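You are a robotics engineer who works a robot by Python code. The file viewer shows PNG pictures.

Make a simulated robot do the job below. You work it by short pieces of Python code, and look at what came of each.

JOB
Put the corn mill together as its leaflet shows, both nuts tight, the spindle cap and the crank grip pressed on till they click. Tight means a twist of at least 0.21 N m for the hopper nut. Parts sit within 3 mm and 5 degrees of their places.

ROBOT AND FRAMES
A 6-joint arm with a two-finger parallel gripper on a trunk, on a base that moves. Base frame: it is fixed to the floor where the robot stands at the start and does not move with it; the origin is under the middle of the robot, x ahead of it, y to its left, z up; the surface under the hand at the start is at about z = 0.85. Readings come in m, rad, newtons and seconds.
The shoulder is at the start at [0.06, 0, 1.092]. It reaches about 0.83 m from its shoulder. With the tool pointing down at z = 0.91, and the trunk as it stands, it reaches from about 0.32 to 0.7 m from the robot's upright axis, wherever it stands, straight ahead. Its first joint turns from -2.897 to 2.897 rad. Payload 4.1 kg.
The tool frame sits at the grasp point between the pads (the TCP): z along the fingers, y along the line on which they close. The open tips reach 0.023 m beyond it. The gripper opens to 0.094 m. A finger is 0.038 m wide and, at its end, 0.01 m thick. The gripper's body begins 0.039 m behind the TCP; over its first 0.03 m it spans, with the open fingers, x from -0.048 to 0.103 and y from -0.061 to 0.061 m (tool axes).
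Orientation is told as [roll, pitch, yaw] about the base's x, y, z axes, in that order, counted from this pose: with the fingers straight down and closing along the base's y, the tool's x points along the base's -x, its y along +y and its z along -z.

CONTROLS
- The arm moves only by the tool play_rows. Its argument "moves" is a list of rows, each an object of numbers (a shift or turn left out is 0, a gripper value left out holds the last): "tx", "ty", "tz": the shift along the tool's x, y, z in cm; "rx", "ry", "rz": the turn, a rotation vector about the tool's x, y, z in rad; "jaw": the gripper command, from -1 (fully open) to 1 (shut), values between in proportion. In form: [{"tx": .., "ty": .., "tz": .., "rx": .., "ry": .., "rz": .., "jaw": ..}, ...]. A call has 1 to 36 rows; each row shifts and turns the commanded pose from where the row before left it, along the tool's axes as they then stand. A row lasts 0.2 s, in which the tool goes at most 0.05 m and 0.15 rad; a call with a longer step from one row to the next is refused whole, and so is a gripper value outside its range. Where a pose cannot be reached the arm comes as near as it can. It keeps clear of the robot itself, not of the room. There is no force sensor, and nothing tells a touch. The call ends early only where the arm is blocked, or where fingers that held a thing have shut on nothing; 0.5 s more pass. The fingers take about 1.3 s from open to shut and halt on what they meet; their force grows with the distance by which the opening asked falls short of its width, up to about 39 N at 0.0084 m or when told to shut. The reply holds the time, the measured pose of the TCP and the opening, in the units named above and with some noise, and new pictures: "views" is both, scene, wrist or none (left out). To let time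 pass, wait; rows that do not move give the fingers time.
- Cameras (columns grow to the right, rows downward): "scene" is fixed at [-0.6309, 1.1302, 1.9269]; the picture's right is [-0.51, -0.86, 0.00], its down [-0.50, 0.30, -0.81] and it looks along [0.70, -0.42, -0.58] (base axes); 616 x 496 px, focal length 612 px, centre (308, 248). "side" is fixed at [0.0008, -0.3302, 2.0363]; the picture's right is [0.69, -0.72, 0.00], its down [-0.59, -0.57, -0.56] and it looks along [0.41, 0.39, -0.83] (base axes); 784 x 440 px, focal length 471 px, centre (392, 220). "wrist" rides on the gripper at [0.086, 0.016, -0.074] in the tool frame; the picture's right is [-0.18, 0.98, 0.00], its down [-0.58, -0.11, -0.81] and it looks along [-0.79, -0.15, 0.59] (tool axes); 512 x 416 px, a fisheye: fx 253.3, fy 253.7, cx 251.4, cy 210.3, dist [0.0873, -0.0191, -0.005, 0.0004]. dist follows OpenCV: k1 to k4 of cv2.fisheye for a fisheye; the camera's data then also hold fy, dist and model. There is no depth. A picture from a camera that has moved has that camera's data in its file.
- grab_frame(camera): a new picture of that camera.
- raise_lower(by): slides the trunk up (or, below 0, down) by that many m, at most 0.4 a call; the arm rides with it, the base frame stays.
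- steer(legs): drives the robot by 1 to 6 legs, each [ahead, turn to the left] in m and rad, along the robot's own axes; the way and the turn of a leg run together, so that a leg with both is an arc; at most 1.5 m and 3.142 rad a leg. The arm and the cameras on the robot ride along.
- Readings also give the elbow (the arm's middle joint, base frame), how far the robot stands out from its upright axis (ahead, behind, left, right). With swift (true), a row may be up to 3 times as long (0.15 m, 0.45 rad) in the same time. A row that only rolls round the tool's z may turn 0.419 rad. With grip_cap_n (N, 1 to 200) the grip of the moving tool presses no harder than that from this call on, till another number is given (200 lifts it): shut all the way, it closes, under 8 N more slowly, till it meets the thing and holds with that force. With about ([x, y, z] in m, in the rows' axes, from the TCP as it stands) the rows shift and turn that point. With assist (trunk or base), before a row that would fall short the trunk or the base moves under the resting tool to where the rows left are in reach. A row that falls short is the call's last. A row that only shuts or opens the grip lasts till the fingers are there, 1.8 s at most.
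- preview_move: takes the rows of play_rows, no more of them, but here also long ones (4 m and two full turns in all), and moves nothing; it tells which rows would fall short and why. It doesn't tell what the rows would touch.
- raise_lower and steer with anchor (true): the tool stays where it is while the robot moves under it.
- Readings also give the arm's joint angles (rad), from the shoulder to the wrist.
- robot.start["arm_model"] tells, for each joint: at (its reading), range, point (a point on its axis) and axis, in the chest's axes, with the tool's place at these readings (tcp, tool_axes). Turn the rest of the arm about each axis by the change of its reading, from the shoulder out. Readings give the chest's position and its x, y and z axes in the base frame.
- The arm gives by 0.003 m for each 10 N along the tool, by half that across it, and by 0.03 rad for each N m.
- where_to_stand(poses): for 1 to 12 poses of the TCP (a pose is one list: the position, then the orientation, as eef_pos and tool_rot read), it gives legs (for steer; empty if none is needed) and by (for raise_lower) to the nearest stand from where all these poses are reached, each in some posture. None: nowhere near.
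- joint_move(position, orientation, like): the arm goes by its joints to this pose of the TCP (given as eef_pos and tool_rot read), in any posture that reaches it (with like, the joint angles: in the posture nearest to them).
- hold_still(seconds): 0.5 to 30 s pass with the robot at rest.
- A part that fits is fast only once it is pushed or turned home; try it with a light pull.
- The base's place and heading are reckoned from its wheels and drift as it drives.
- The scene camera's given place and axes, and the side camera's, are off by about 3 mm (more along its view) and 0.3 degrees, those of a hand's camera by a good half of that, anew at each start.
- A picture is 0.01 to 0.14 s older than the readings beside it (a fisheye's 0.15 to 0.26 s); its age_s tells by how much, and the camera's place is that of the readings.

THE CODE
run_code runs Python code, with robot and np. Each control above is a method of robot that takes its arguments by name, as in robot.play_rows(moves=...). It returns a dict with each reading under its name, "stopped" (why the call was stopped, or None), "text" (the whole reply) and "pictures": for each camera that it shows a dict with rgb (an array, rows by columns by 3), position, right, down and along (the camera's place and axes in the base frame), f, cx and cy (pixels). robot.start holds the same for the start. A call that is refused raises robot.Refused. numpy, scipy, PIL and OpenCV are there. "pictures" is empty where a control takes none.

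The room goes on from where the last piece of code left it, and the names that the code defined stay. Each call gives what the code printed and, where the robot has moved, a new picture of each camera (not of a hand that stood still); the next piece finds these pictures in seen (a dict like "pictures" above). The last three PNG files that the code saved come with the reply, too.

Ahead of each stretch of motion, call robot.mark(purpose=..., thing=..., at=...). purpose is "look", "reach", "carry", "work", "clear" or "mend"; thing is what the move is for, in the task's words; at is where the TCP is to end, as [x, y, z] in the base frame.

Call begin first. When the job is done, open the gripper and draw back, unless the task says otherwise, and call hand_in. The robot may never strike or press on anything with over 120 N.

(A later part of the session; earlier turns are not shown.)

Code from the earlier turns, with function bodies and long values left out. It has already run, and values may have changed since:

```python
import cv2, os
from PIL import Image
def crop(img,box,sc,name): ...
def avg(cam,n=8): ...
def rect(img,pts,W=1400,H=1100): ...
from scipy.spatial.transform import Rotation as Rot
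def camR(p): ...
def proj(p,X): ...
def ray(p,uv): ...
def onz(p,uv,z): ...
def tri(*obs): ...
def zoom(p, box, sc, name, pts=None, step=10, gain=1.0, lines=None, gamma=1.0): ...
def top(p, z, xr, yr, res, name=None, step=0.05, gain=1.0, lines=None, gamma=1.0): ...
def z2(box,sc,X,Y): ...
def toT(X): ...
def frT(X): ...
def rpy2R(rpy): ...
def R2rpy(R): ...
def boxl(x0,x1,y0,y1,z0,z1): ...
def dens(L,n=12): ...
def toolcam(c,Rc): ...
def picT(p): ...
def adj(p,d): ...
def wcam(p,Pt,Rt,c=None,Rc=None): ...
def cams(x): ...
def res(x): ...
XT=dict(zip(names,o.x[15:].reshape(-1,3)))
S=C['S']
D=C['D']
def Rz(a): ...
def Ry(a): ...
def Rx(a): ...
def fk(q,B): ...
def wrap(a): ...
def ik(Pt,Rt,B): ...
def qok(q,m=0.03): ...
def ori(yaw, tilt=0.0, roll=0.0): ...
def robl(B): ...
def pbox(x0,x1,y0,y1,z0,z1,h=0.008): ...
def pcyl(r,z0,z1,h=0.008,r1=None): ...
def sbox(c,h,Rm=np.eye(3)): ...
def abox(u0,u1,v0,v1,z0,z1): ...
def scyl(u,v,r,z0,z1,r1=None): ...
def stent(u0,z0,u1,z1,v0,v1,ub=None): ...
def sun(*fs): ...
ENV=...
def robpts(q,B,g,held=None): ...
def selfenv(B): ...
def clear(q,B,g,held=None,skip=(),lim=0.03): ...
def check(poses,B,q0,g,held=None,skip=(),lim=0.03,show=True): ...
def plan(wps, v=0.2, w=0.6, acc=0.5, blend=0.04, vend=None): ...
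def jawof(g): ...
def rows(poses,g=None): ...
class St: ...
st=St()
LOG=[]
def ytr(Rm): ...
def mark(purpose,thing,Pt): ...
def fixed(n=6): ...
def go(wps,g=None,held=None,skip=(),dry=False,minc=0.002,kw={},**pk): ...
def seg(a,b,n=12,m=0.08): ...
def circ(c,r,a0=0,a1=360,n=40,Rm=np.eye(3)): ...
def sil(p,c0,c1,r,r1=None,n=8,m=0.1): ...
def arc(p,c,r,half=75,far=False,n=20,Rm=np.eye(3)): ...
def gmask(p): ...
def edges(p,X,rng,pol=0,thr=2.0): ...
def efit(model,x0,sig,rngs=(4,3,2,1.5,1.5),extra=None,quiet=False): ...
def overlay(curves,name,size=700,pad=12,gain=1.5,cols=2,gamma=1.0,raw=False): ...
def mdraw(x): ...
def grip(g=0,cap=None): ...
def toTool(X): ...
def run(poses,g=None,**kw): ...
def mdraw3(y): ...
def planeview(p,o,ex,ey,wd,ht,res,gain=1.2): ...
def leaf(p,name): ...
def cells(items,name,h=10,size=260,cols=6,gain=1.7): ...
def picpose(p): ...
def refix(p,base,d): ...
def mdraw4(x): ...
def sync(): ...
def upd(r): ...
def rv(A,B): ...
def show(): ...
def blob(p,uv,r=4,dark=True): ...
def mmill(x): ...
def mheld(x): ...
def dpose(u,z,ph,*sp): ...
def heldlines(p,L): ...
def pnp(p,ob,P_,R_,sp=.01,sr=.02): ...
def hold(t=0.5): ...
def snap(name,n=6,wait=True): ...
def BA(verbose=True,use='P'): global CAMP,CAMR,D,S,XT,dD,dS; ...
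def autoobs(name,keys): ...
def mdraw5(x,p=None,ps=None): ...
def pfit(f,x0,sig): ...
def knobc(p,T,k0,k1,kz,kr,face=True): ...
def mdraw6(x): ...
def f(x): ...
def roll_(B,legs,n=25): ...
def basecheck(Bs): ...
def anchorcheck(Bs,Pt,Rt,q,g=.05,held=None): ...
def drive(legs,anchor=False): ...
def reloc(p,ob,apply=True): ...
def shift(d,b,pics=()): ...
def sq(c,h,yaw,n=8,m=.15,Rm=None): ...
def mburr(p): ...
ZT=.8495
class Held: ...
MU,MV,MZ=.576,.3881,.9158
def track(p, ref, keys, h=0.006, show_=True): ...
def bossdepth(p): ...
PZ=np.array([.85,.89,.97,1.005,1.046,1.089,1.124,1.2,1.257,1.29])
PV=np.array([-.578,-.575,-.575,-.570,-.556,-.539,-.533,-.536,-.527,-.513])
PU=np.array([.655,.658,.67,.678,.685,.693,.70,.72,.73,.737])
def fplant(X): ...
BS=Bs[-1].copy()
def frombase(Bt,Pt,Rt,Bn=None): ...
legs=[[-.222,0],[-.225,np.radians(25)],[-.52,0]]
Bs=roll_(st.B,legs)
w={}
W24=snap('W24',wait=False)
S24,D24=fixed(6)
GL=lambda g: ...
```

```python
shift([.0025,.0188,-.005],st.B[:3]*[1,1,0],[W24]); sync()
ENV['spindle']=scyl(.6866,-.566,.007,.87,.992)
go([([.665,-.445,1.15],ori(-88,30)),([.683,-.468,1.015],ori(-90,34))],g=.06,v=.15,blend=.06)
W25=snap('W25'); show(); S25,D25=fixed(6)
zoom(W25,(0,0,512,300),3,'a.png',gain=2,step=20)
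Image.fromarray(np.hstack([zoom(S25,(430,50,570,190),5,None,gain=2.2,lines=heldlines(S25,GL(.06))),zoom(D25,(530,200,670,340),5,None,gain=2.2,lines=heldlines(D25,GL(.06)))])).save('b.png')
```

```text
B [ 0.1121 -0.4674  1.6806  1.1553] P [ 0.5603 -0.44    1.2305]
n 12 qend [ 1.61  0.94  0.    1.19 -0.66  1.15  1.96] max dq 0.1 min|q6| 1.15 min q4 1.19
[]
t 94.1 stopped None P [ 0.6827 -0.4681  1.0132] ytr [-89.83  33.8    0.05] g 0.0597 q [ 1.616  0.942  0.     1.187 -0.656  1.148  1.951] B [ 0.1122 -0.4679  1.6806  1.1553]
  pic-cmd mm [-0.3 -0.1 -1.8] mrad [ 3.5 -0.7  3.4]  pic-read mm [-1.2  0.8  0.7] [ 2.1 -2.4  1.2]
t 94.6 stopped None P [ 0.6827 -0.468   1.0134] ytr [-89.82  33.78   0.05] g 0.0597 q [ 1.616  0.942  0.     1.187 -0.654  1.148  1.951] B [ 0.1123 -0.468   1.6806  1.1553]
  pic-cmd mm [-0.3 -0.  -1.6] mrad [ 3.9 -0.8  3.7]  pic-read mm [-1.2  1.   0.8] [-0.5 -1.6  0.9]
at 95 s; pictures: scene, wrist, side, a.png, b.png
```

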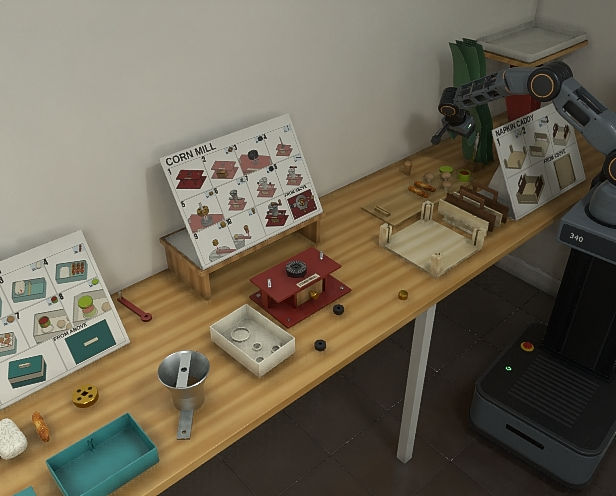

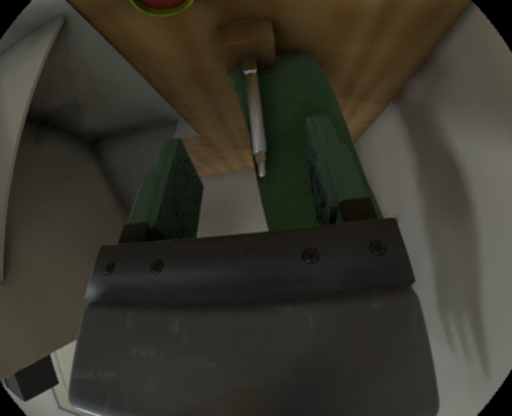

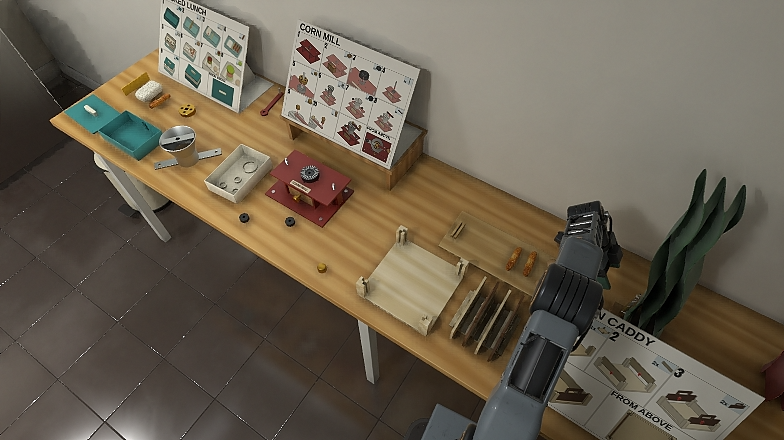

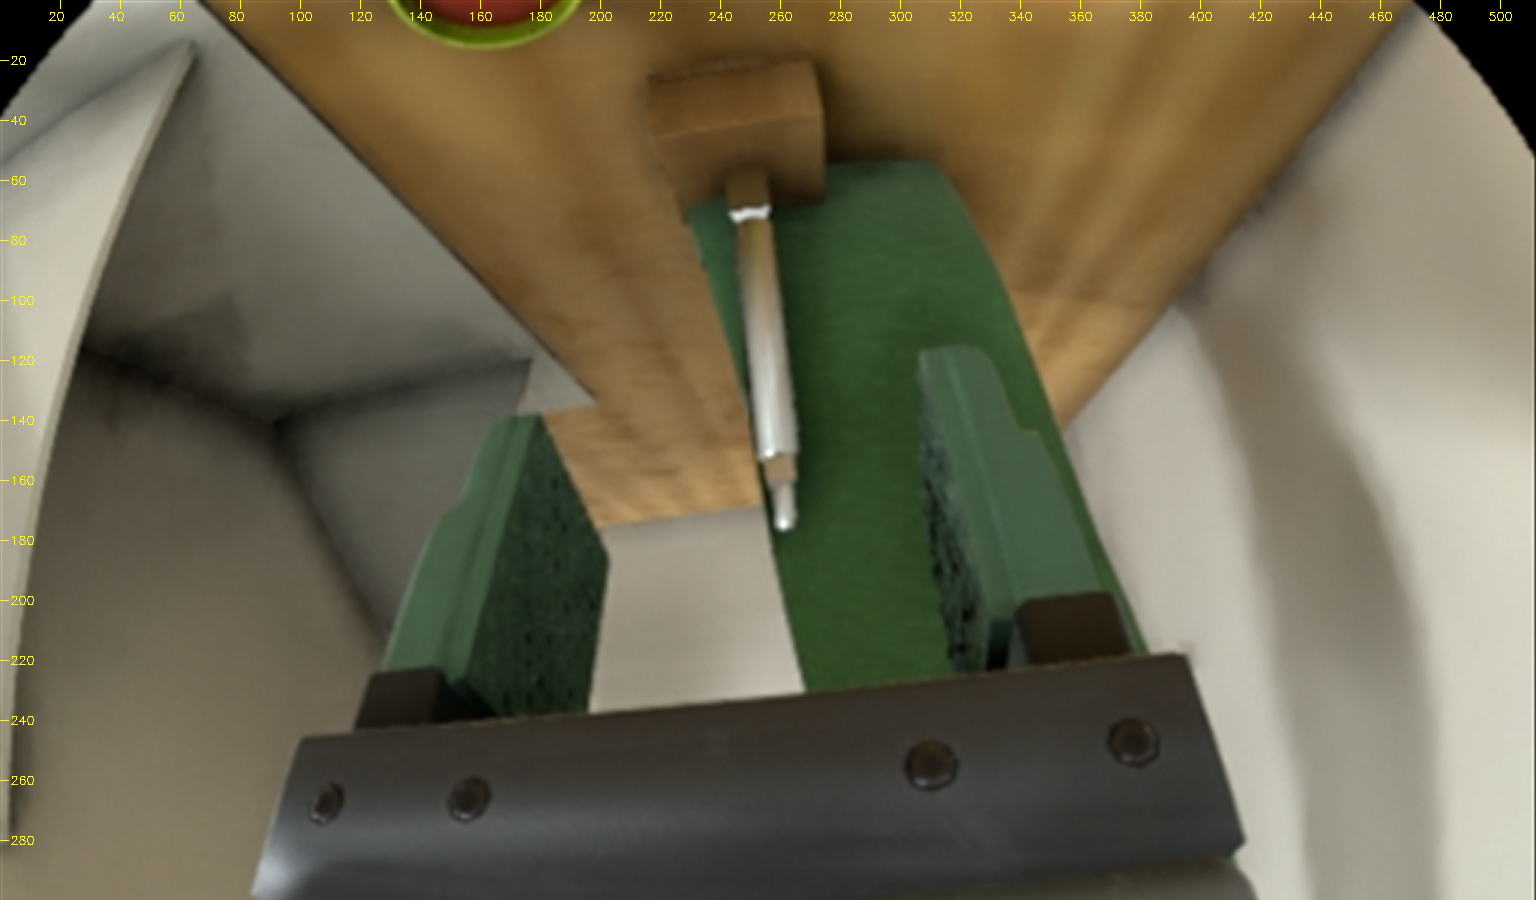

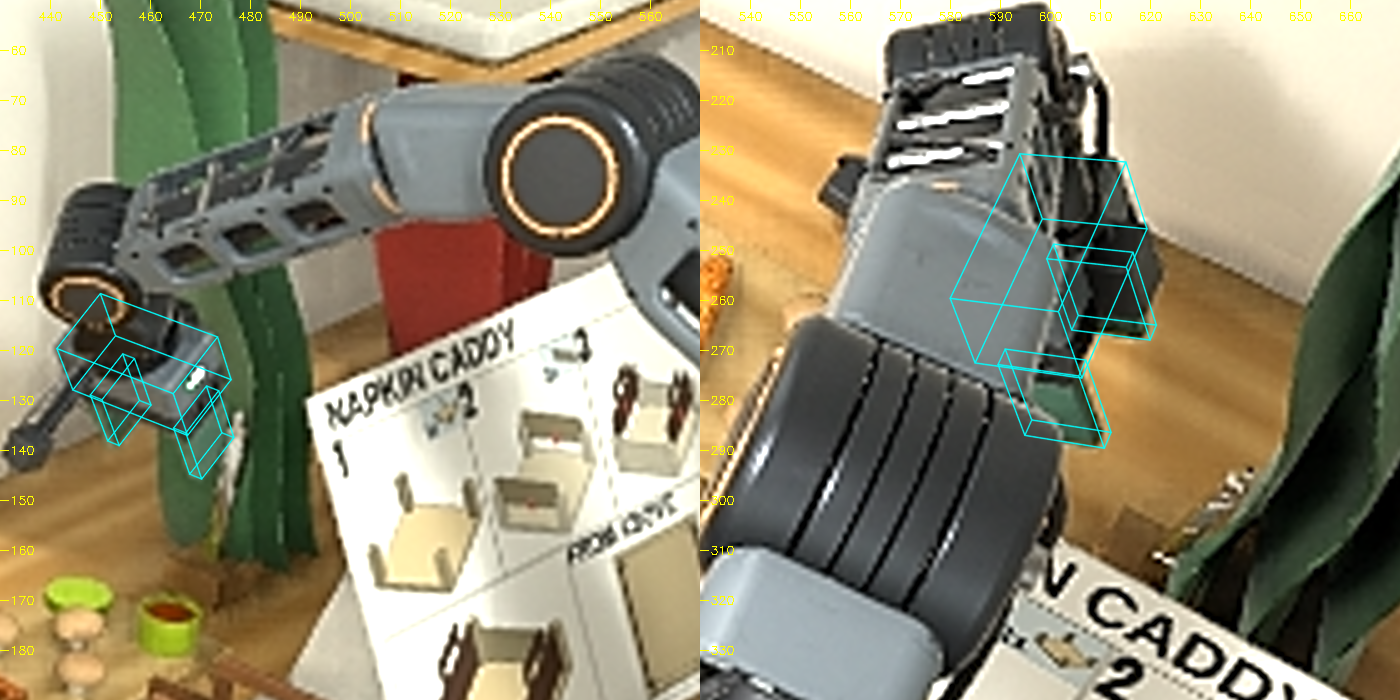

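```python
print('top',tri((W24,(326,47.7)),(W25,(261.7,175.2))),'sqtop',tri((W24,(312.7,10)),(W25,(250.5,74))))
print('block',onz(W25,(216,24.5),ZT),onz(W25,(270.5,20),ZT))
zoom(W25,(205,10,295,185),7,'a.png',gain=2.2,step=10)
def onv(p,uv,v): d=ray(p,uv); return p['position']+d*(v-p['position'][1])/d[1]
def onu(p,uv,u): d=ray(p,uv); return p['position']+d*(u-p['position'][0])/d[0]
```

```text
top (array([ 0.6812, -0.5638,  0.9895]), [array([-0.1, -0.1]), array([0.2, 0.1])]) sqtop (array([ 0.6823, -0.5644,  0.8941]), [array([-0.6, -0.4]), array([1.1, 0.6])])
block [ 0.6584 -0.5379  0.8495] [ 0.7072 -0.5453  0.8495]
at 95 s; pictures: a.png
```

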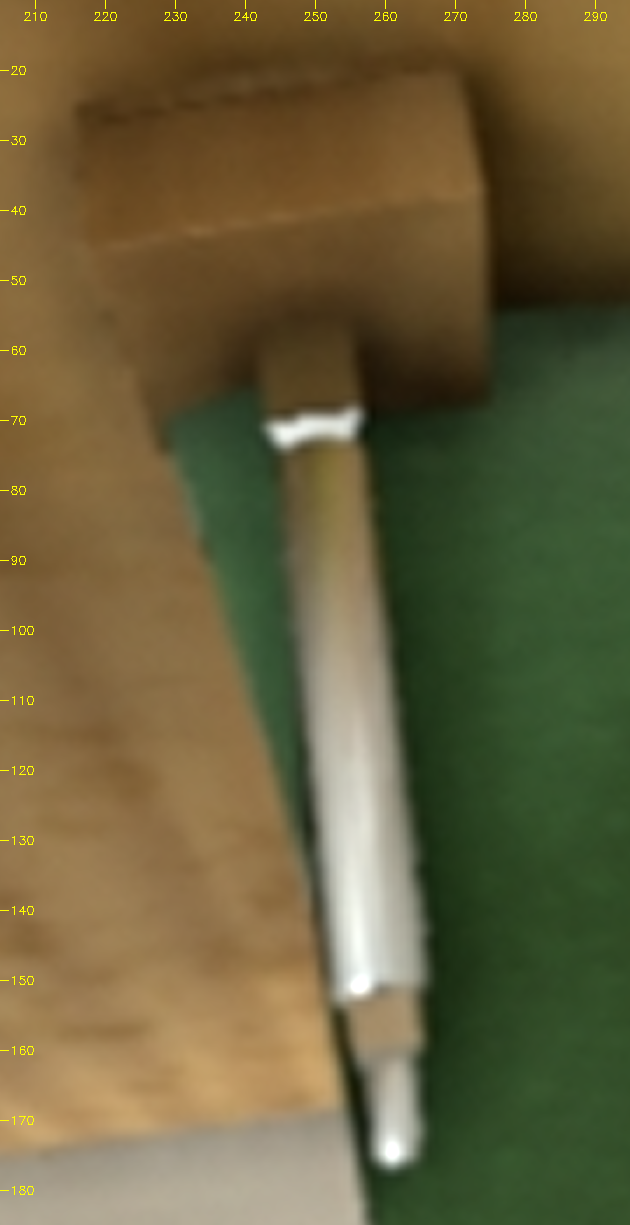

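```python
print('sheet on block',onz(W25,(229,69),.875),onz(W25,(275,68),.875),'blocktop',onz(W25,(217,45.5),.875),onz(W25,(274,37.5),.875))
def boxsil(p,c,a,z0,z1,Rm,n=5,m=.15):
    cs=[np.array(c)+Rm@[sx*a,sy*a,0] for sx,sy in((1,1),(-1,1),(-1,-1),(1,-1))]; ax=Rm[:,2]; d=np.array(c)-p['position']; d-=ax*(d@ax); e=np.cross(ax,d)
    an=[((k-p['position'])@e)/((k-p['position'])@d) for k in cs]; return [seg(cs[i]+ax*z0,cs[i]+ax*z1,n,m) for i in(np.argmin(an),np.argmax(an))]
def mspin(ps):
    def m(x):
        u,v,yaw,r,a,a2,r3,lu,lv=x; Rm=Rot.from_rotvec([-lv,lu,0]).as_matrix()@Rz(yaw); A=lambda z:np.array([u,v,.93])+Rm[:,2]*(z-.93); c=[]
        for p in ps:
            c+=[(p,l) for l in sil(p,A(.896),A(.967),r,n=24,m=.03)+sil(p,A(.980),A(.988),r3,n=4)+boxsil(p,A(0),a,.878,.891,Rm)+boxsil(p,A(0),a2,.970,.977,Rm,n=3)]
        return c
    return m
xs=efit(mspin([W25,W24]),[.6815,-.564,-.15,.005,.0058,.0035,.0025,0,0],[.002,.003,.02,.001,.001,.001,.001,.003,.003],rngs=(2,1.5,1.5)); overlay(mspin([W25,W24])(xs),'a.png',gain=2.2)
for nm,uv,dv in(('sqbot',(249,56.5),.006),('sqtop',(250,69.3),.006),('shafttop',(259.5,151.5),.005),('sq2top',(260.5,161),.0035),('top',(261.5,176.5),0)): print(nm,onv(W25,uv,xs[1]+dv))
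```

```text
sheet on block [ 0.6597 -0.5766  0.875 ] [ 0.7049 -0.5886  0.875 ] blocktop [ 0.6581 -0.5374  0.875 ] [ 0.7072 -0.5404  0.875 ]
fit [0.6815, -0.56278, -0.14691, 0.00548, 0.00598, 0.00402, 0.00285, -0.00034, 0.00061] 
  sd [6e-05, 0.00024, 0.0198, 6e-05, 0.0002, 0.00017, 0.00015, 0.00158, 0.00294] n 132 med px 0.17
sqbot [ 0.6826 -0.5568  0.879 ]
sqtop [ 0.6821 -0.5568  0.8931]
shafttop [ 0.6819 -0.5578  0.9706]
sq2top [ 0.6817 -0.5593  0.9783]
top [ 0.6808 -0.5628  0.9906]
at 95 s; pictures: a.png
```

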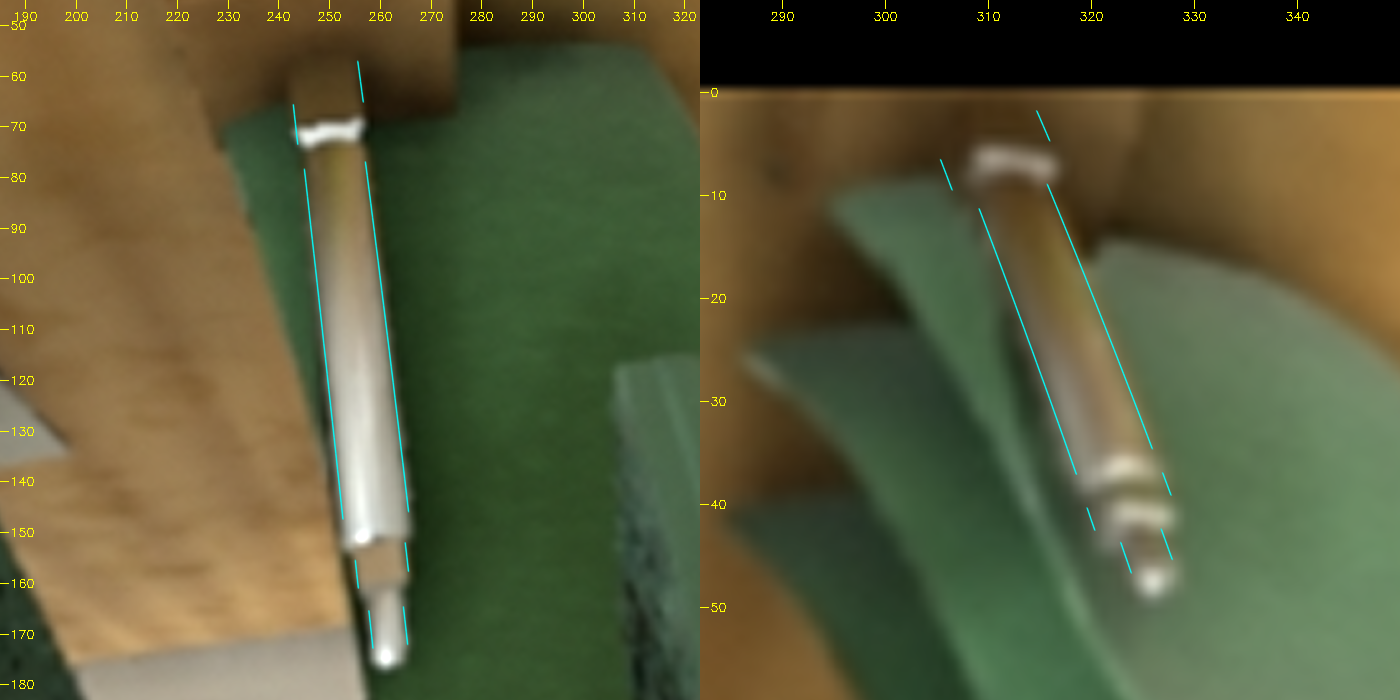

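```python
ENV['spindle']=scyl(.6815,-.563,.006,.87,.991); Rg=ori(-90,40); G=np.array([.6815,-.5432,.955]); sync()
go([(G+[0,.03,.006],Rg),(G,Rg,.04)],g=([0,.6,1],[.06,.03,.03]),v=.08,blend=.02,minc=0)
W26=snap('W26')
xs=efit(mspin([W26,W25,W24]),xs,[.002,.003,.02,.001,.001,.001,.001,.003,.003],rngs=(2,1.5,1.5)); print(toTool([xs[0],xs[1],.95]))
zoom(W26,(130,0,380,250),4.5,'a.png',gain=2.4,step=20); S26,D26=fixed(4); zoom(S26,(430,70,570,200),6,'b.png',gain=2.2)
```

```text
n 10 qend [ 1.72  1.07  0.    1.18 -0.83  1.05  2.03] max dq 0.04 min|q6| 1.05 min q4 1.18
[(('fing', 'plant'), (0.0023, 9)), (('fing', 'spindle'), (0.009, 8)), (('bodyC', 'plant'), (0.0156, 9)), (('fore', 'napleaf'), (0.0189, 9)), (('body', 'spindle'), (0.0217, 9))]
t 96.8 stopped None P [ 0.6787 -0.5434  0.9573] ytr [-90.03  39.99  -0.14] g 0.0297 q [ 1.721  1.063  0.     1.183 -0.831  1.051  2.021] B [ 0.1116 -0.4679  1.6806  1.1535]
  pic-cmd mm [-2.8 -0.2  2.3] mrad [ 0.2  1.9 -2.1]  pic-read mm [-1.8  0.4  0.2] [-1.9 -0.4  0.5]
fit [0.68128, -0.56232, -0.14541, 0.00525, 0.00597, 0.00408, 0.00283, 0.00034, 0.0003] 
  sd [5e-05, 0.00024, 0.01864, 5e-05, 0.00016, 0.00015, 0.00014, 0.00144, 0.00287] n 173 med px 0.28
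[-0.01    0.0025  0.018 ]
at 97 s; pictures: scene, wrist, side, a.png, b.png
```

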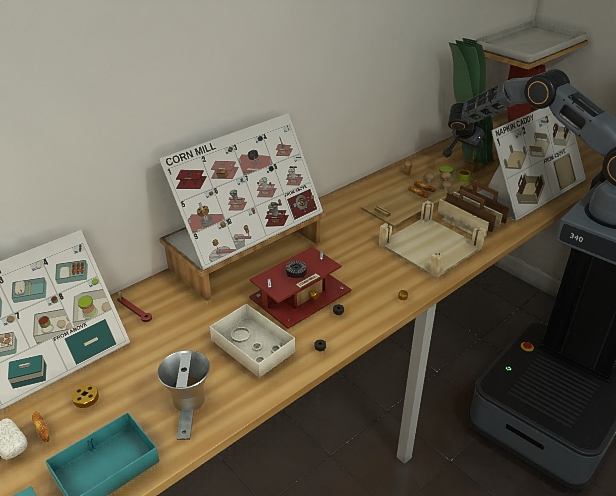

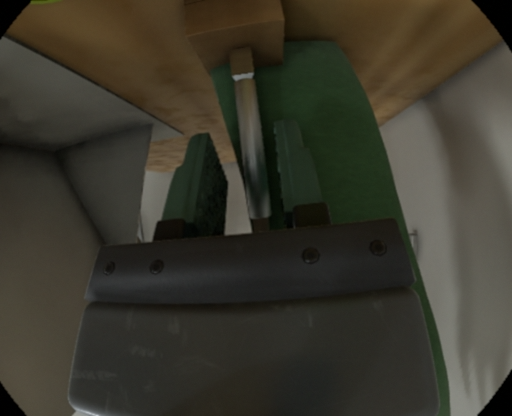

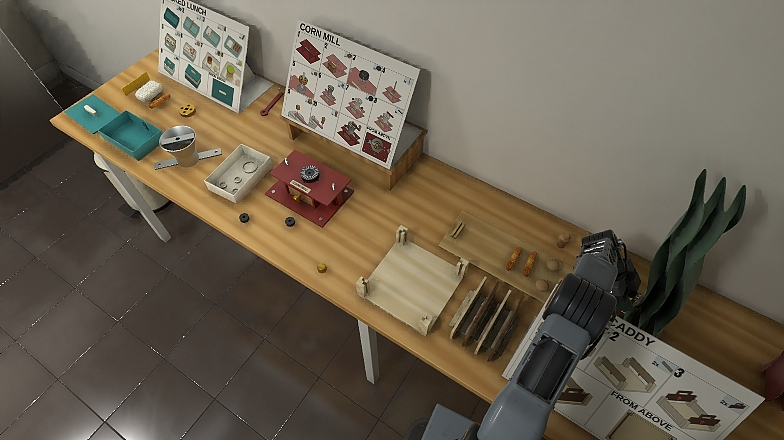

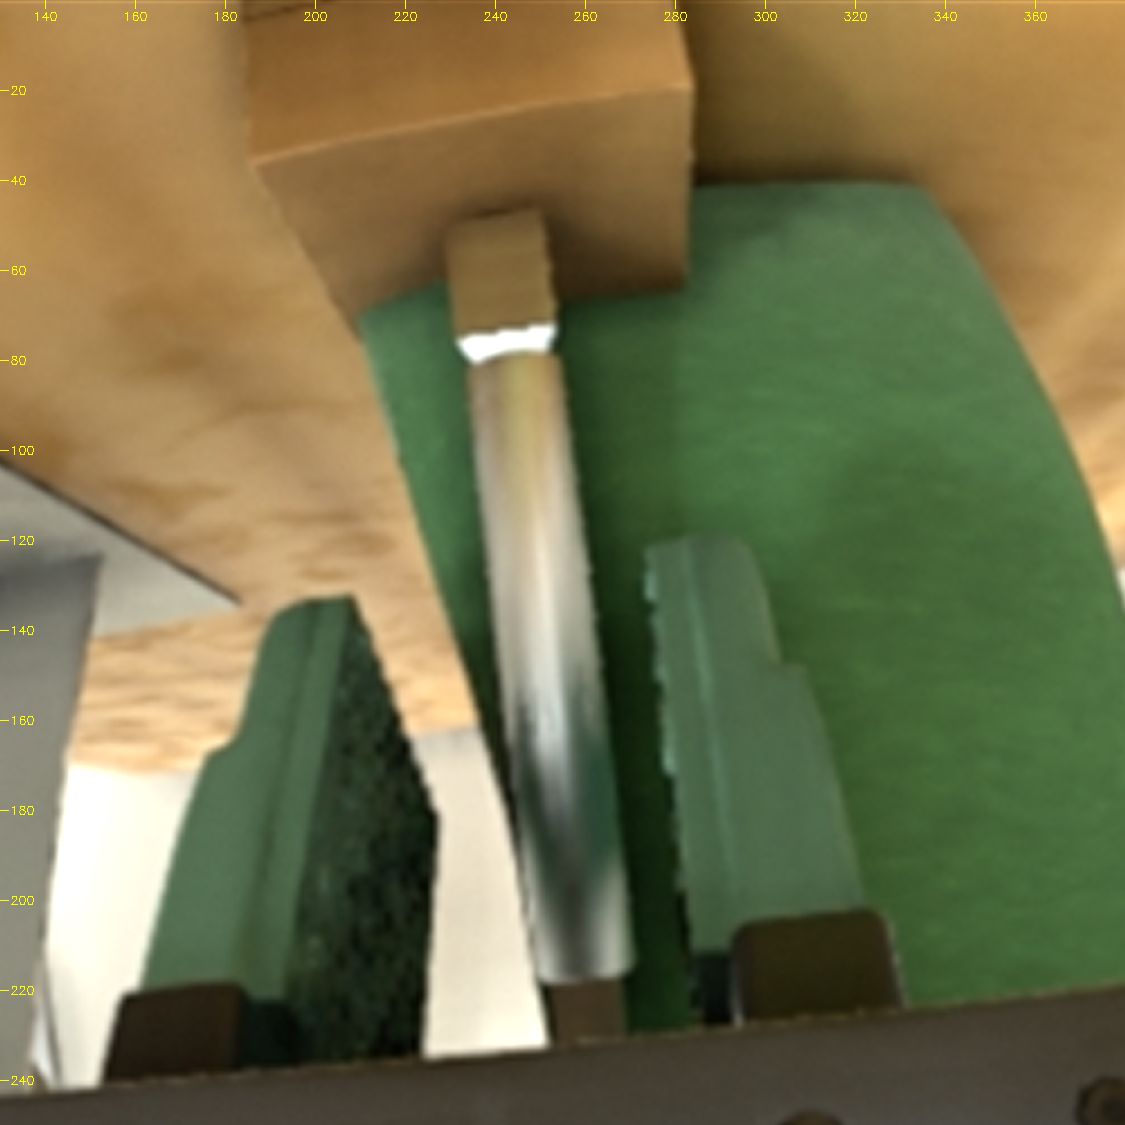

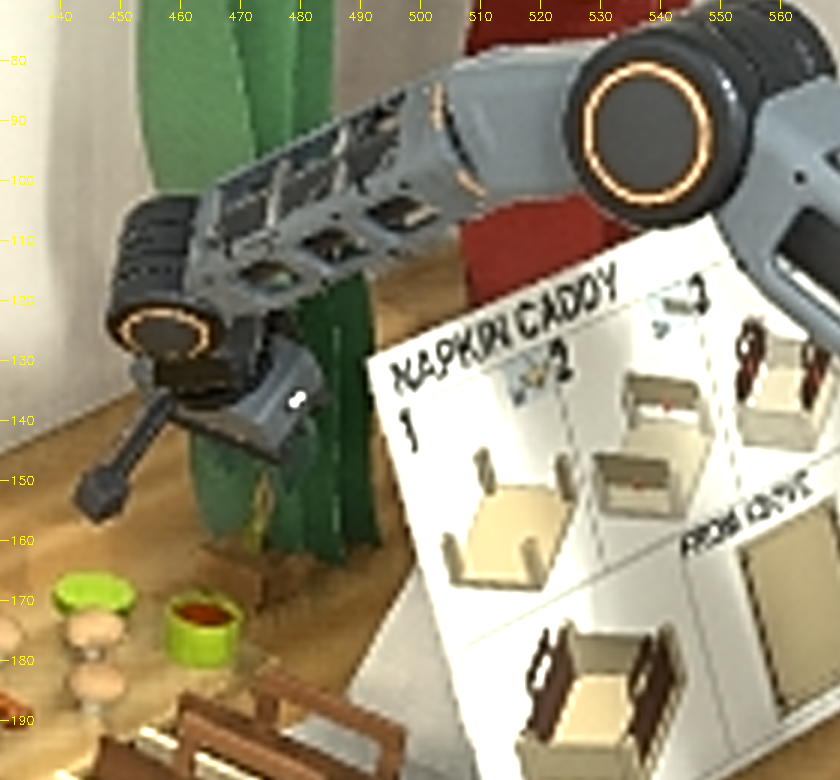

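```python
def moved(a,b,box):
    x0,y0,x1,y1=box; A=a['fl'][y0:y1,x0:x1].mean(2).astype(np.float32);B_=b['fl'][y0:y1,x0:x1].mean(2).astype(np.float32)
    cc,M=cv2.findTransformECC(A,B_,np.eye(2,3,dtype=np.float32),cv2.MOTION_TRANSLATION); return round(cc,3),np.round(M[:,2],2)
print('leaflet',moved(S,S26,(497,135,545,205)),moved(D,D26,(680,350,765,430)),'plant',moved(S24,S26,(445,36,480,70)),moved(D,D26,(680,165,750,240)))
print(LOG[-1]['text']); print([l['chest position'] for l in LOG[-5:]])
f=fk(st.q,st.B); FL=[dens(l)@f['R5'].T+f['W'] for l in boxl(-.04,.04,-.04,.04,-.29,0)]
zoom(S26,(430,70,570,200),6,'b.png',gain=2.2,lines=[proj(S26,l) for l in FL])
```

```text
leaflet (0.862, array([-0.2 ,  0.13], dtype=float32)) (0.998, array([ 0.05, -0.01], dtype=float32)) plant (0.998, array([-0.06,  0.01], dtype=float32)) (0.998, array([-0.06,  0.13], dtype=float32))
time_s: 97.3
eef_pos: [0.7751, -0.4085, 0.9572]
tool_rot: [-0.003, -0.696, -1.378]
grip_width: 0.0297
joint angles: [1.719, 1.063, 0.0, 1.183, -0.833, 1.051, 2.021]
elbow: [0.4717, -0.3441, 1.2752]
trunk travel left (down, up): [-0.585, 0.005]
robot x, y, heading: [0.2043, -0.4425, 1.873]
stands out: [0.255, 0.264, 0.291, 0.622]
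chest position: [0.2023, -0.4436, 1.1535]
chest axes: [[-0.2992, 0.9542, 0.0], [-0.9542, -0.2992, 0.0001], [0.0001, 0.0, 1.0]]
[[0.2026, -0.4432, 1.1553], [0.2028, -0.4437, 1.1553], [0.2029, -0.4437, 1.1553], [0.2022, -0.4438, 1.1535], [0.2023, -0.4436, 1.1535]]
at 97 s; pictures: b.png
```

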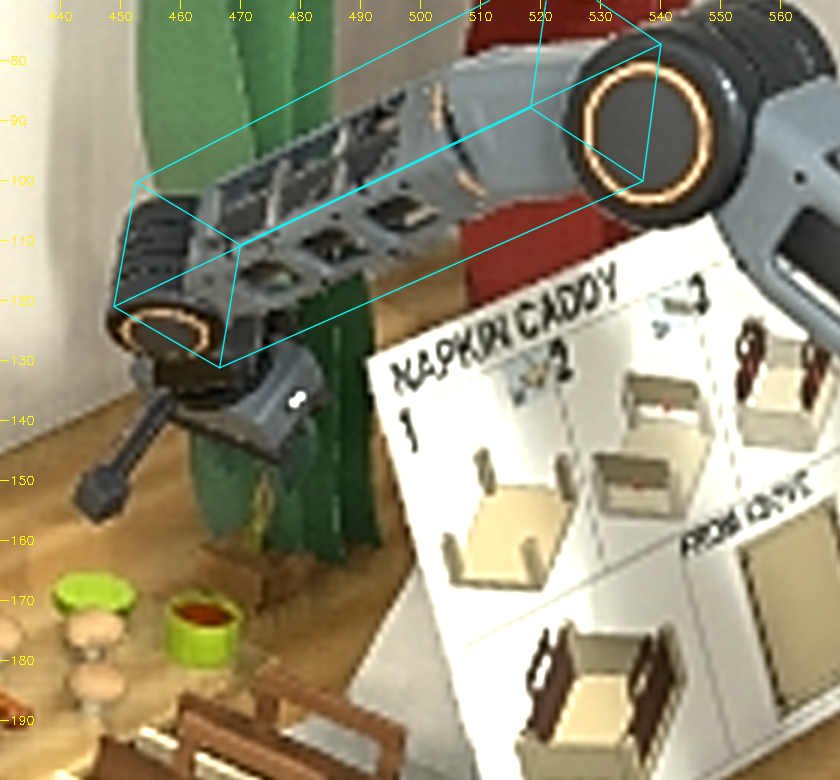

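```python
go([([.6815,-.5436,.9605],Rg)],v=.02,minc=0); print(st.r['chest axes'],toTool([xs[0],xs[1],.955]))
```

```text
n 3 qend [ 1.72  1.06  0.    1.18 -0.83  1.06  2.02] max dq 0.01 min|q6| 1.05 min q4 1.18
[(('fing', 'plant'), (0.002, 2)), (('fing', 'spindle'), (0.0089, 2)), (('bodyC', 'plant'), (0.0134, 2)), (('fore', 'napleaf'), (0.0183, 0)), (('body', 'spindle'), (0.0217, 0)), (('body', 'plant'), (0.0293, 2)), (('wrist', 'plant'), (0.0298, 2))]
t 98.1 stopped None P [ 0.6802 -0.5455  0.9633] ytr [-89.95  40.09  -0.05] g 0.0297 q [ 1.723  1.052  0.     1.182 -0.827  1.058  2.011] B [ 0.1117 -0.4677  1.6806  1.1535]
  pic-cmd mm [-1.3 -1.9  2.8] mrad [-1.5  0.6  0.4]  pic-read mm [-1.8 -0.1 -0.9] [-3.6 -1.6  3. ]
[[-0.2992, 0.9542, 0.0], [-0.9542, -0.2992, 0.0001], [0.0001, 0.0, 1.0]] [-0.0075  0.0011  0.0172]
at 98 s; pictures: scene, wrist, side
```

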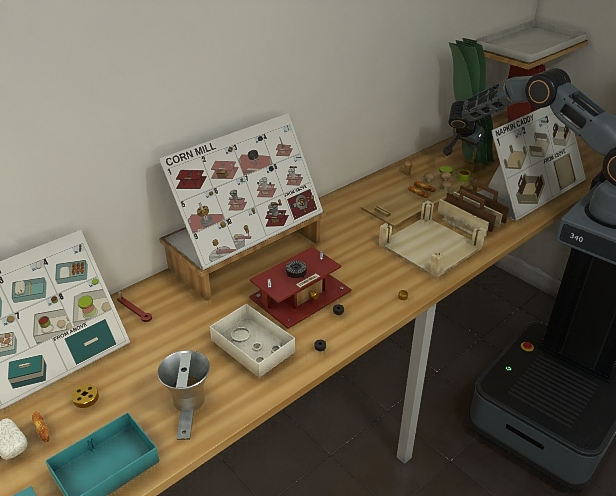

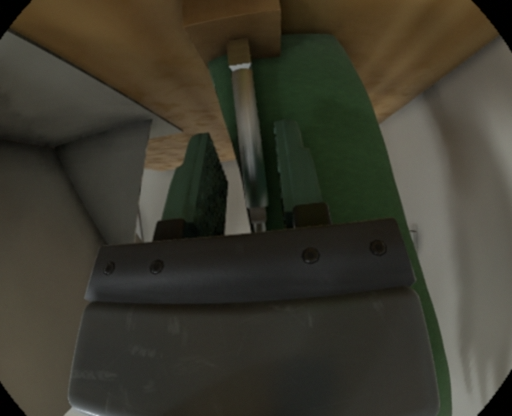

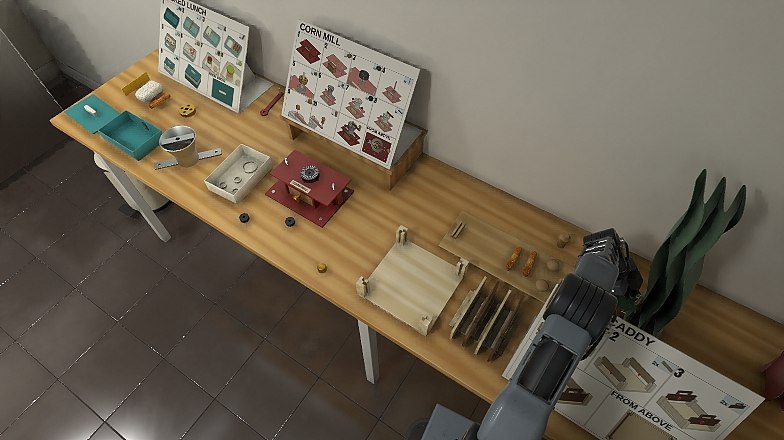

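```python
grip(0); W27=snap('W27',wait=False); del ENV['spindle']
mark('carry','spindle',[MU,MV+.017,1.02]); sync()
go([(st.P+[0,0,.026],st.R)],v=.03,minc=-.01)
W28=snap('W28'); show()
Image.fromarray(np.hstack([zoom(p,(170,0,310,240),4.5,None,gain=2.4,step=20) for p in(W27,W28)])).save('a.png')
```

```text
t 99.0 stopped None P [ 0.6804 -0.5454  0.9632] ytr [-89.93  40.08  -0.09] g 0.0109 q [ 1.723  1.054  0.     1.18  -0.827  1.058  2.009] B [ 0.1117 -0.4677  1.6806  1.1535]
  pic-cmd mm [-1.1 -1.8  2.7] mrad [-1.4  1.1  0.3]  pic-read mm [-1.8  0.  -0.8] [-3.5 -1.2  2.8]
n 6 qend [ 1.72  1.    0.    1.2  -0.82  1.08  1.98] max dq 0.01 min|q6| 1.06 min q4 1.19
[(('fing', 'plant'), (-0.0017, 5)), (('bodyC', 'plant'), (0.0017, 5)), (('body', 'plant'), (0.0183, 5)), (('flan', 'plant'), (0.0197, 5)), (('fore', 'napleaf'), (0.0237, 0)), (('wrist', 'plant'), (0.0255, 5))]
t 100.3 stopped None P [ 0.6793 -0.5423  0.9893] ytr [-89.9   40.06  -0.15] g 0.0107 q [ 1.721  0.998  0.     1.201 -0.812  1.082  1.983] B [ 0.1117 -0.4677  1.6806  1.1535]
  pic-cmd mm [-1.   3.2  0.1] mrad [ 0.3  0.8 -0.2]  pic-read mm [-0.9  2.7  0.8] [-3.2 -0.4  2.6]
t 100.8 stopped None P [ 0.6795 -0.5423  0.9889] ytr [-89.89  40.08  -0.16] g 0.0108 q [ 1.721  1.     0.     1.201 -0.813  1.082  1.983] B [ 0.1117 -0.4677  1.6806  1.1535]
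  pic-cmd mm [-0.9  3.1 -0.3] mrad [-0.1  1.  -0.1]  pic-read mm [-0.8  2.8  0.8] [-3.6 -0.2  2.7]
at 101 s; pictures: scene, wrist, side, a.png
```

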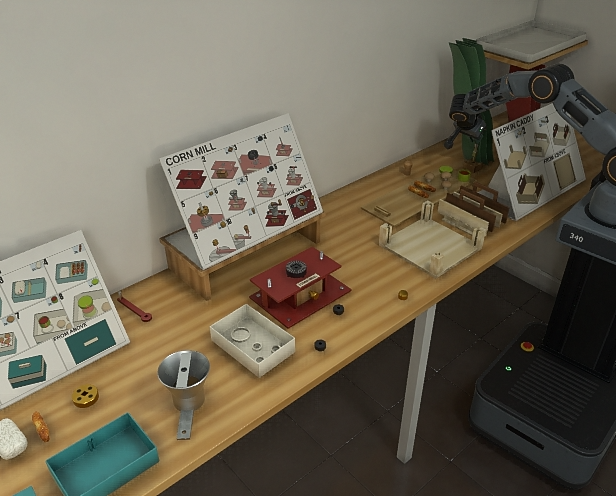

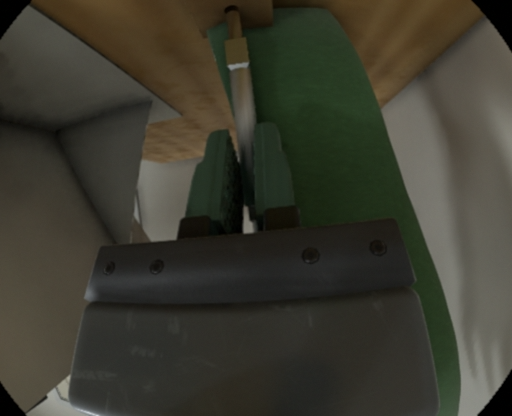

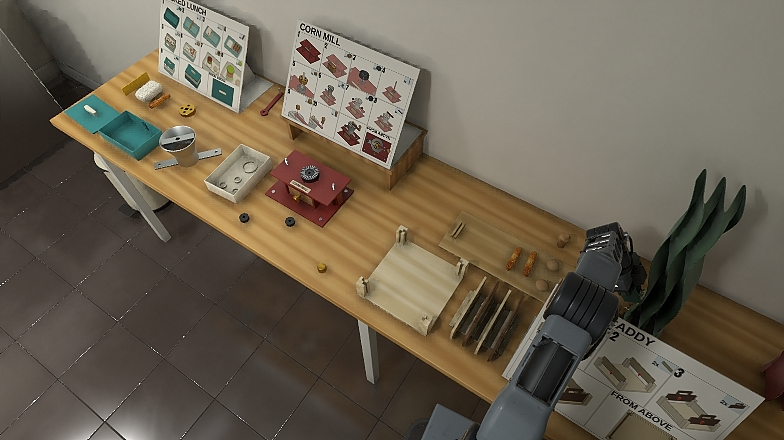

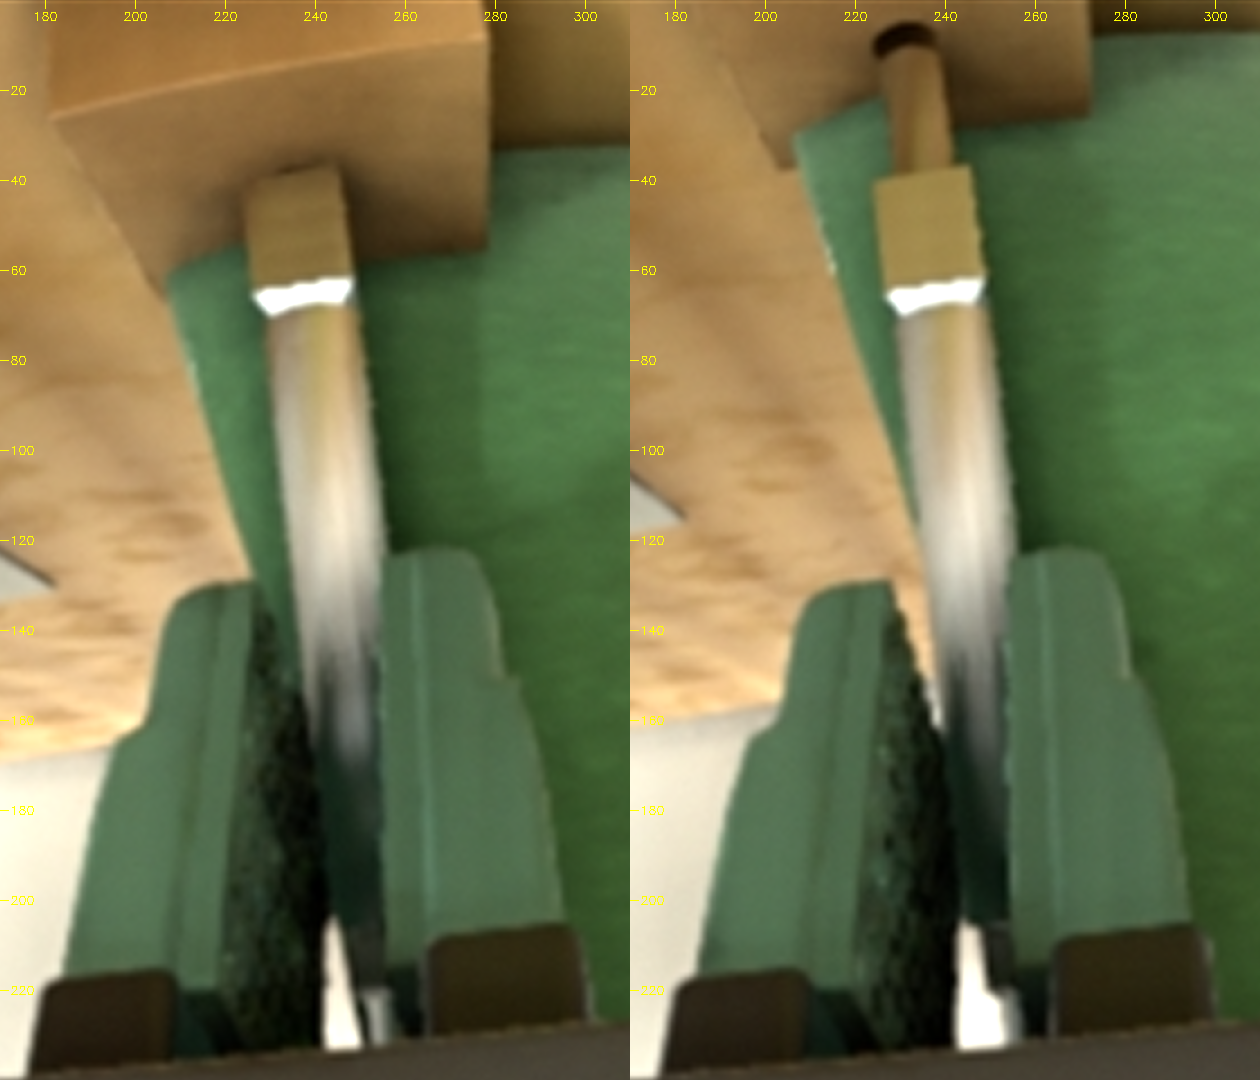

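```python
LP=[W24,W25,W26,W27]
def f(x):
    u,v,yaw,z0,z1,z2,z3,a=x[:8]; bl=x[8:11]; br=x[11:14]; A=lambda X:Rz(yaw)@np.array(X)+[u,v,0]
    c=[wcam(p,p['P']+x[14+6*i:17+6*i],Rot.from_rotvec(x[17+6*i:20+6*i]).as_matrix()@p['R']) for i,p in enumerate(LP)]
    return [(c[0],A((0,0,z3)),(326,47.7)),(c[1],A((0,0,z3)),(261.7,175.2)),(c[0],A((0,a,z1)),(312.4,5.7)),
     (c[1],A((-a,a,z1)),(242.7,70.3)),(c[1],A((a,a,z1)),(256.8,68.2)),(c[1],A((0,.0055,z2)),(259.5,151.5)),(c[1],bl,(217,45.5)),(c[1],br,(274,37.5)),
     (c[2],A((-a,a,z1)),(231.3,75.2)),(c[2],A((a,a,z1)),(253.6,71.8)),(c[2],A((-a,a,z0)),(229,49.3)),(c[2],A((a,a,z0)),(250,46)),(c[2],A((0,.0055,z2)),(259.8,217.7)),(c[2],bl,(186.3,36.3)),(c[2],br,(283.5,19)),
     (c[3],A((-a,a,z1)),(226.2,65)),(c[3],A((a,a,z1)),(248.4,61.6)),(c[3],A((-a,a,z0)),(224,40)),(c[3],A((a,a,z0)),(245,36.8)),(c[3],bl,(181,26.3)),(c[3],br,(278,8.4))]
x=pfit(f,np.r_[.6813,-.563,-.1,.879,.893,.9705,.9895,.006,.658,-.537,.878,.707,-.54,.878,np.zeros(24)],np.r_[.01,.01,.3,[.01]*4,.001,[.02]*6,np.tile([.0007]*3+[.0015]*3,4)])
P27=W27['P']+x[32:35];R27=Rot.from_rotvec(x[35:38]).as_matrix()@W27['R']
H=Held(st.P,np.eye(3),np.vstack([pcyl(.004,-.023,0,.004),pcyl(.007,0,.112,.004)])); H.p=(np.array([x[0],x[1],x[3]])-P27)@R27; H.R=R27.T@Rz(x[2]); print(H.p); H.p[1]=0; H.now()
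```

```text
pfit [ 0.6807 -0.5636 -0.0672  0.8777  0.8939  0.9712  0.9902  0.0059  0.6574 -0.5396  0.8752  0.7064 -0.5439  0.8735 -0.0002 -0.0002  0.     -0.0003
  0.0002 -0.0002 -0.0006 -0.0009  0.0006 -0.0008  0.0005 -0.0001  0.0003  0.0005 -0.0001  0.0001 -0.0001 -0.      0.0005  0.0006 -0.0006  0.0003
 -0.0002 -0.    ] sd [0.0004 0.0011 0.028  0.0009 0.0008 0.0005 0.0006 0.0001 0.0012 0.0033 0.0027 0.0006 0.0057 0.0045 0.0006 0.0007 0.0007 0.0014 0.0014 0.0015 0.0004
 0.0006 0.0005 0.0015 0.0014 0.0015 0.0004 0.0005 0.0005 0.0015 0.0013 0.0015 0.0004 0.0006 0.0005 0.0015 0.0015 0.0015] res [-0.1  0.   0.3 -0.  -0.1  0.1  0.3 -0.  -0.5  0.3 -0.3 -0.2  0.3  0.5 -0.2 -0.1  0.3 -0.2  0.  -0.  -0.3  0.1  0.1  0.2  0.   0.1 -0.1 -0.2 -0.
 -0.1  0.2 -0.   0.1  0.  -0.3 -0.   0.1 -0.3 -0.1 -0.1  0.1  0.1]
[ 0.0402 -0.0001  0.0771]
part at [ 0.6793 -0.5611  0.904 ] rot xyz deg [-0.03  0.07 -3.86] lean mrad [1.2 0.4]
at 101 s; pictures: none, as the robot has not moved
```

```python
sync()
go([([.679,-.50,1.003],Rg),([.668,-.45,1.04],Rg),([.60,-.41,1.17],Rg)],held=H.pts,v=.15,blend=[.02,.04],minc=-.002)
legs=[[.53,0],[.225,np.radians(-24)],[.222,0]]
Bs=roll_(st.B,legs); basecheck(Bs)
def sweep(Bs,held=None):
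    w={}
    for b in Bs[::3]:
        for k,d in clear(st.q,b,st.g,held,lim=.06).items(): w[k]=min(w.get(k,1),round(d,3))
    print(w,'tcp at end',fk(st.q,Bs[-1])['P']); assert min(list(w.values())+[1])>.03
sweep(Bs,H.pts); assert st.g>.009
r=drive(legs); W29=snap('W29',wait=False); S29,D29=fixed(6)
zoom(W29,(0,0,512,416),3,'a.png',gain=1.5,step=20,pts=proj(W29,[XT[k] for k in XT if (XT[k]-W29['position'])@W29['along']>0]))
```

```text
n 12 qend [ 1.46  0.51  0.    1.47 -0.69  1.39  2.  ] max dq 0.07 min|q6| 1.08 min q4 1.21
[(('held', 'plant'), (-0.0013, 0)), (('fing', 'plant'), (0.0013, 0)), (('held', 'block'), (0.004, 0)), (('bodyC', 'plant'), (0.0048, 0)), (('body', 'plant'), (0.0214, 0)), (('flan', 'plant'), (0.0229, 0)), (('held', 'food'), (0.0264, 3)), (('wrist', 'plant'), (0.0286, 0))]
t 103.4 stopped None P [ 0.6014 -0.4123  1.1698] ytr [-89.97  39.93  -0.04] g 0.0108 q [ 1.463  0.517  0.     1.471 -0.689  1.389  2.002] B [ 0.1117 -0.4677  1.6806  1.1534]
  pic-cmd mm [ 1.4 -2.3 -0.2] mrad [1.3 0.5 0. ]  pic-read mm [ 0.  -1.6 -0.8] [-0.9 -1.8  0.6]
end [0.1434 0.4928 1.2617 1.1534] 72.28845154458503 min leg/col/plat [0.027  0.0439 0.0153] [19  0 75]
{('held', 'napleaf'): np.float64(0.051), ('fing', 'napleaf'): np.float64(0.056)} tcp at end [0.613  0.3449 1.1677]
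time_s: 109.1
eef_pos: [0.5337, 0.4679, 1.1691]
tool_rot: [-0.004, -0.695, -1.78]
grip_width: 0.0108
joint angles: [1.463, 0.517, 0.0, 1.468, -0.689, 1.391, 2.0]
elbow: [0.2335, 0.5762, 1.4064]
trunk travel left (down, up): [-0.585, 0.005]
robot x, y, heading: [0.0447, 0.5154, 1.474]
stands out: [0.261, 0.259, 0.291, 0.556]
chest position: [0.0432, 0.5137, 1.1547]
chest axes: [[0.0979, 0.9952, 0.0009], [-0.9952, 0.0979, 0.0001], [0.0, -0.0009, 1.0]]
t 109.1 stopped None P [0.6114 0.3629 1.17  ] ytr [-113.08   40.01   -0.13] g 0.0108 q [ 1.463  0.517  0.     1.468 -0.689  1.391  2.   ] B [0.1397 0.5023 1.2816 1.1547]
  pic-cmd mm [0. 0. 0.] mrad [0. 0. 0.]  pic-read mm [-0.8 -0.1  0.9] [-3.5  0.   1. ]
at 109 s; pictures: scene, wrist, side, a.png
```

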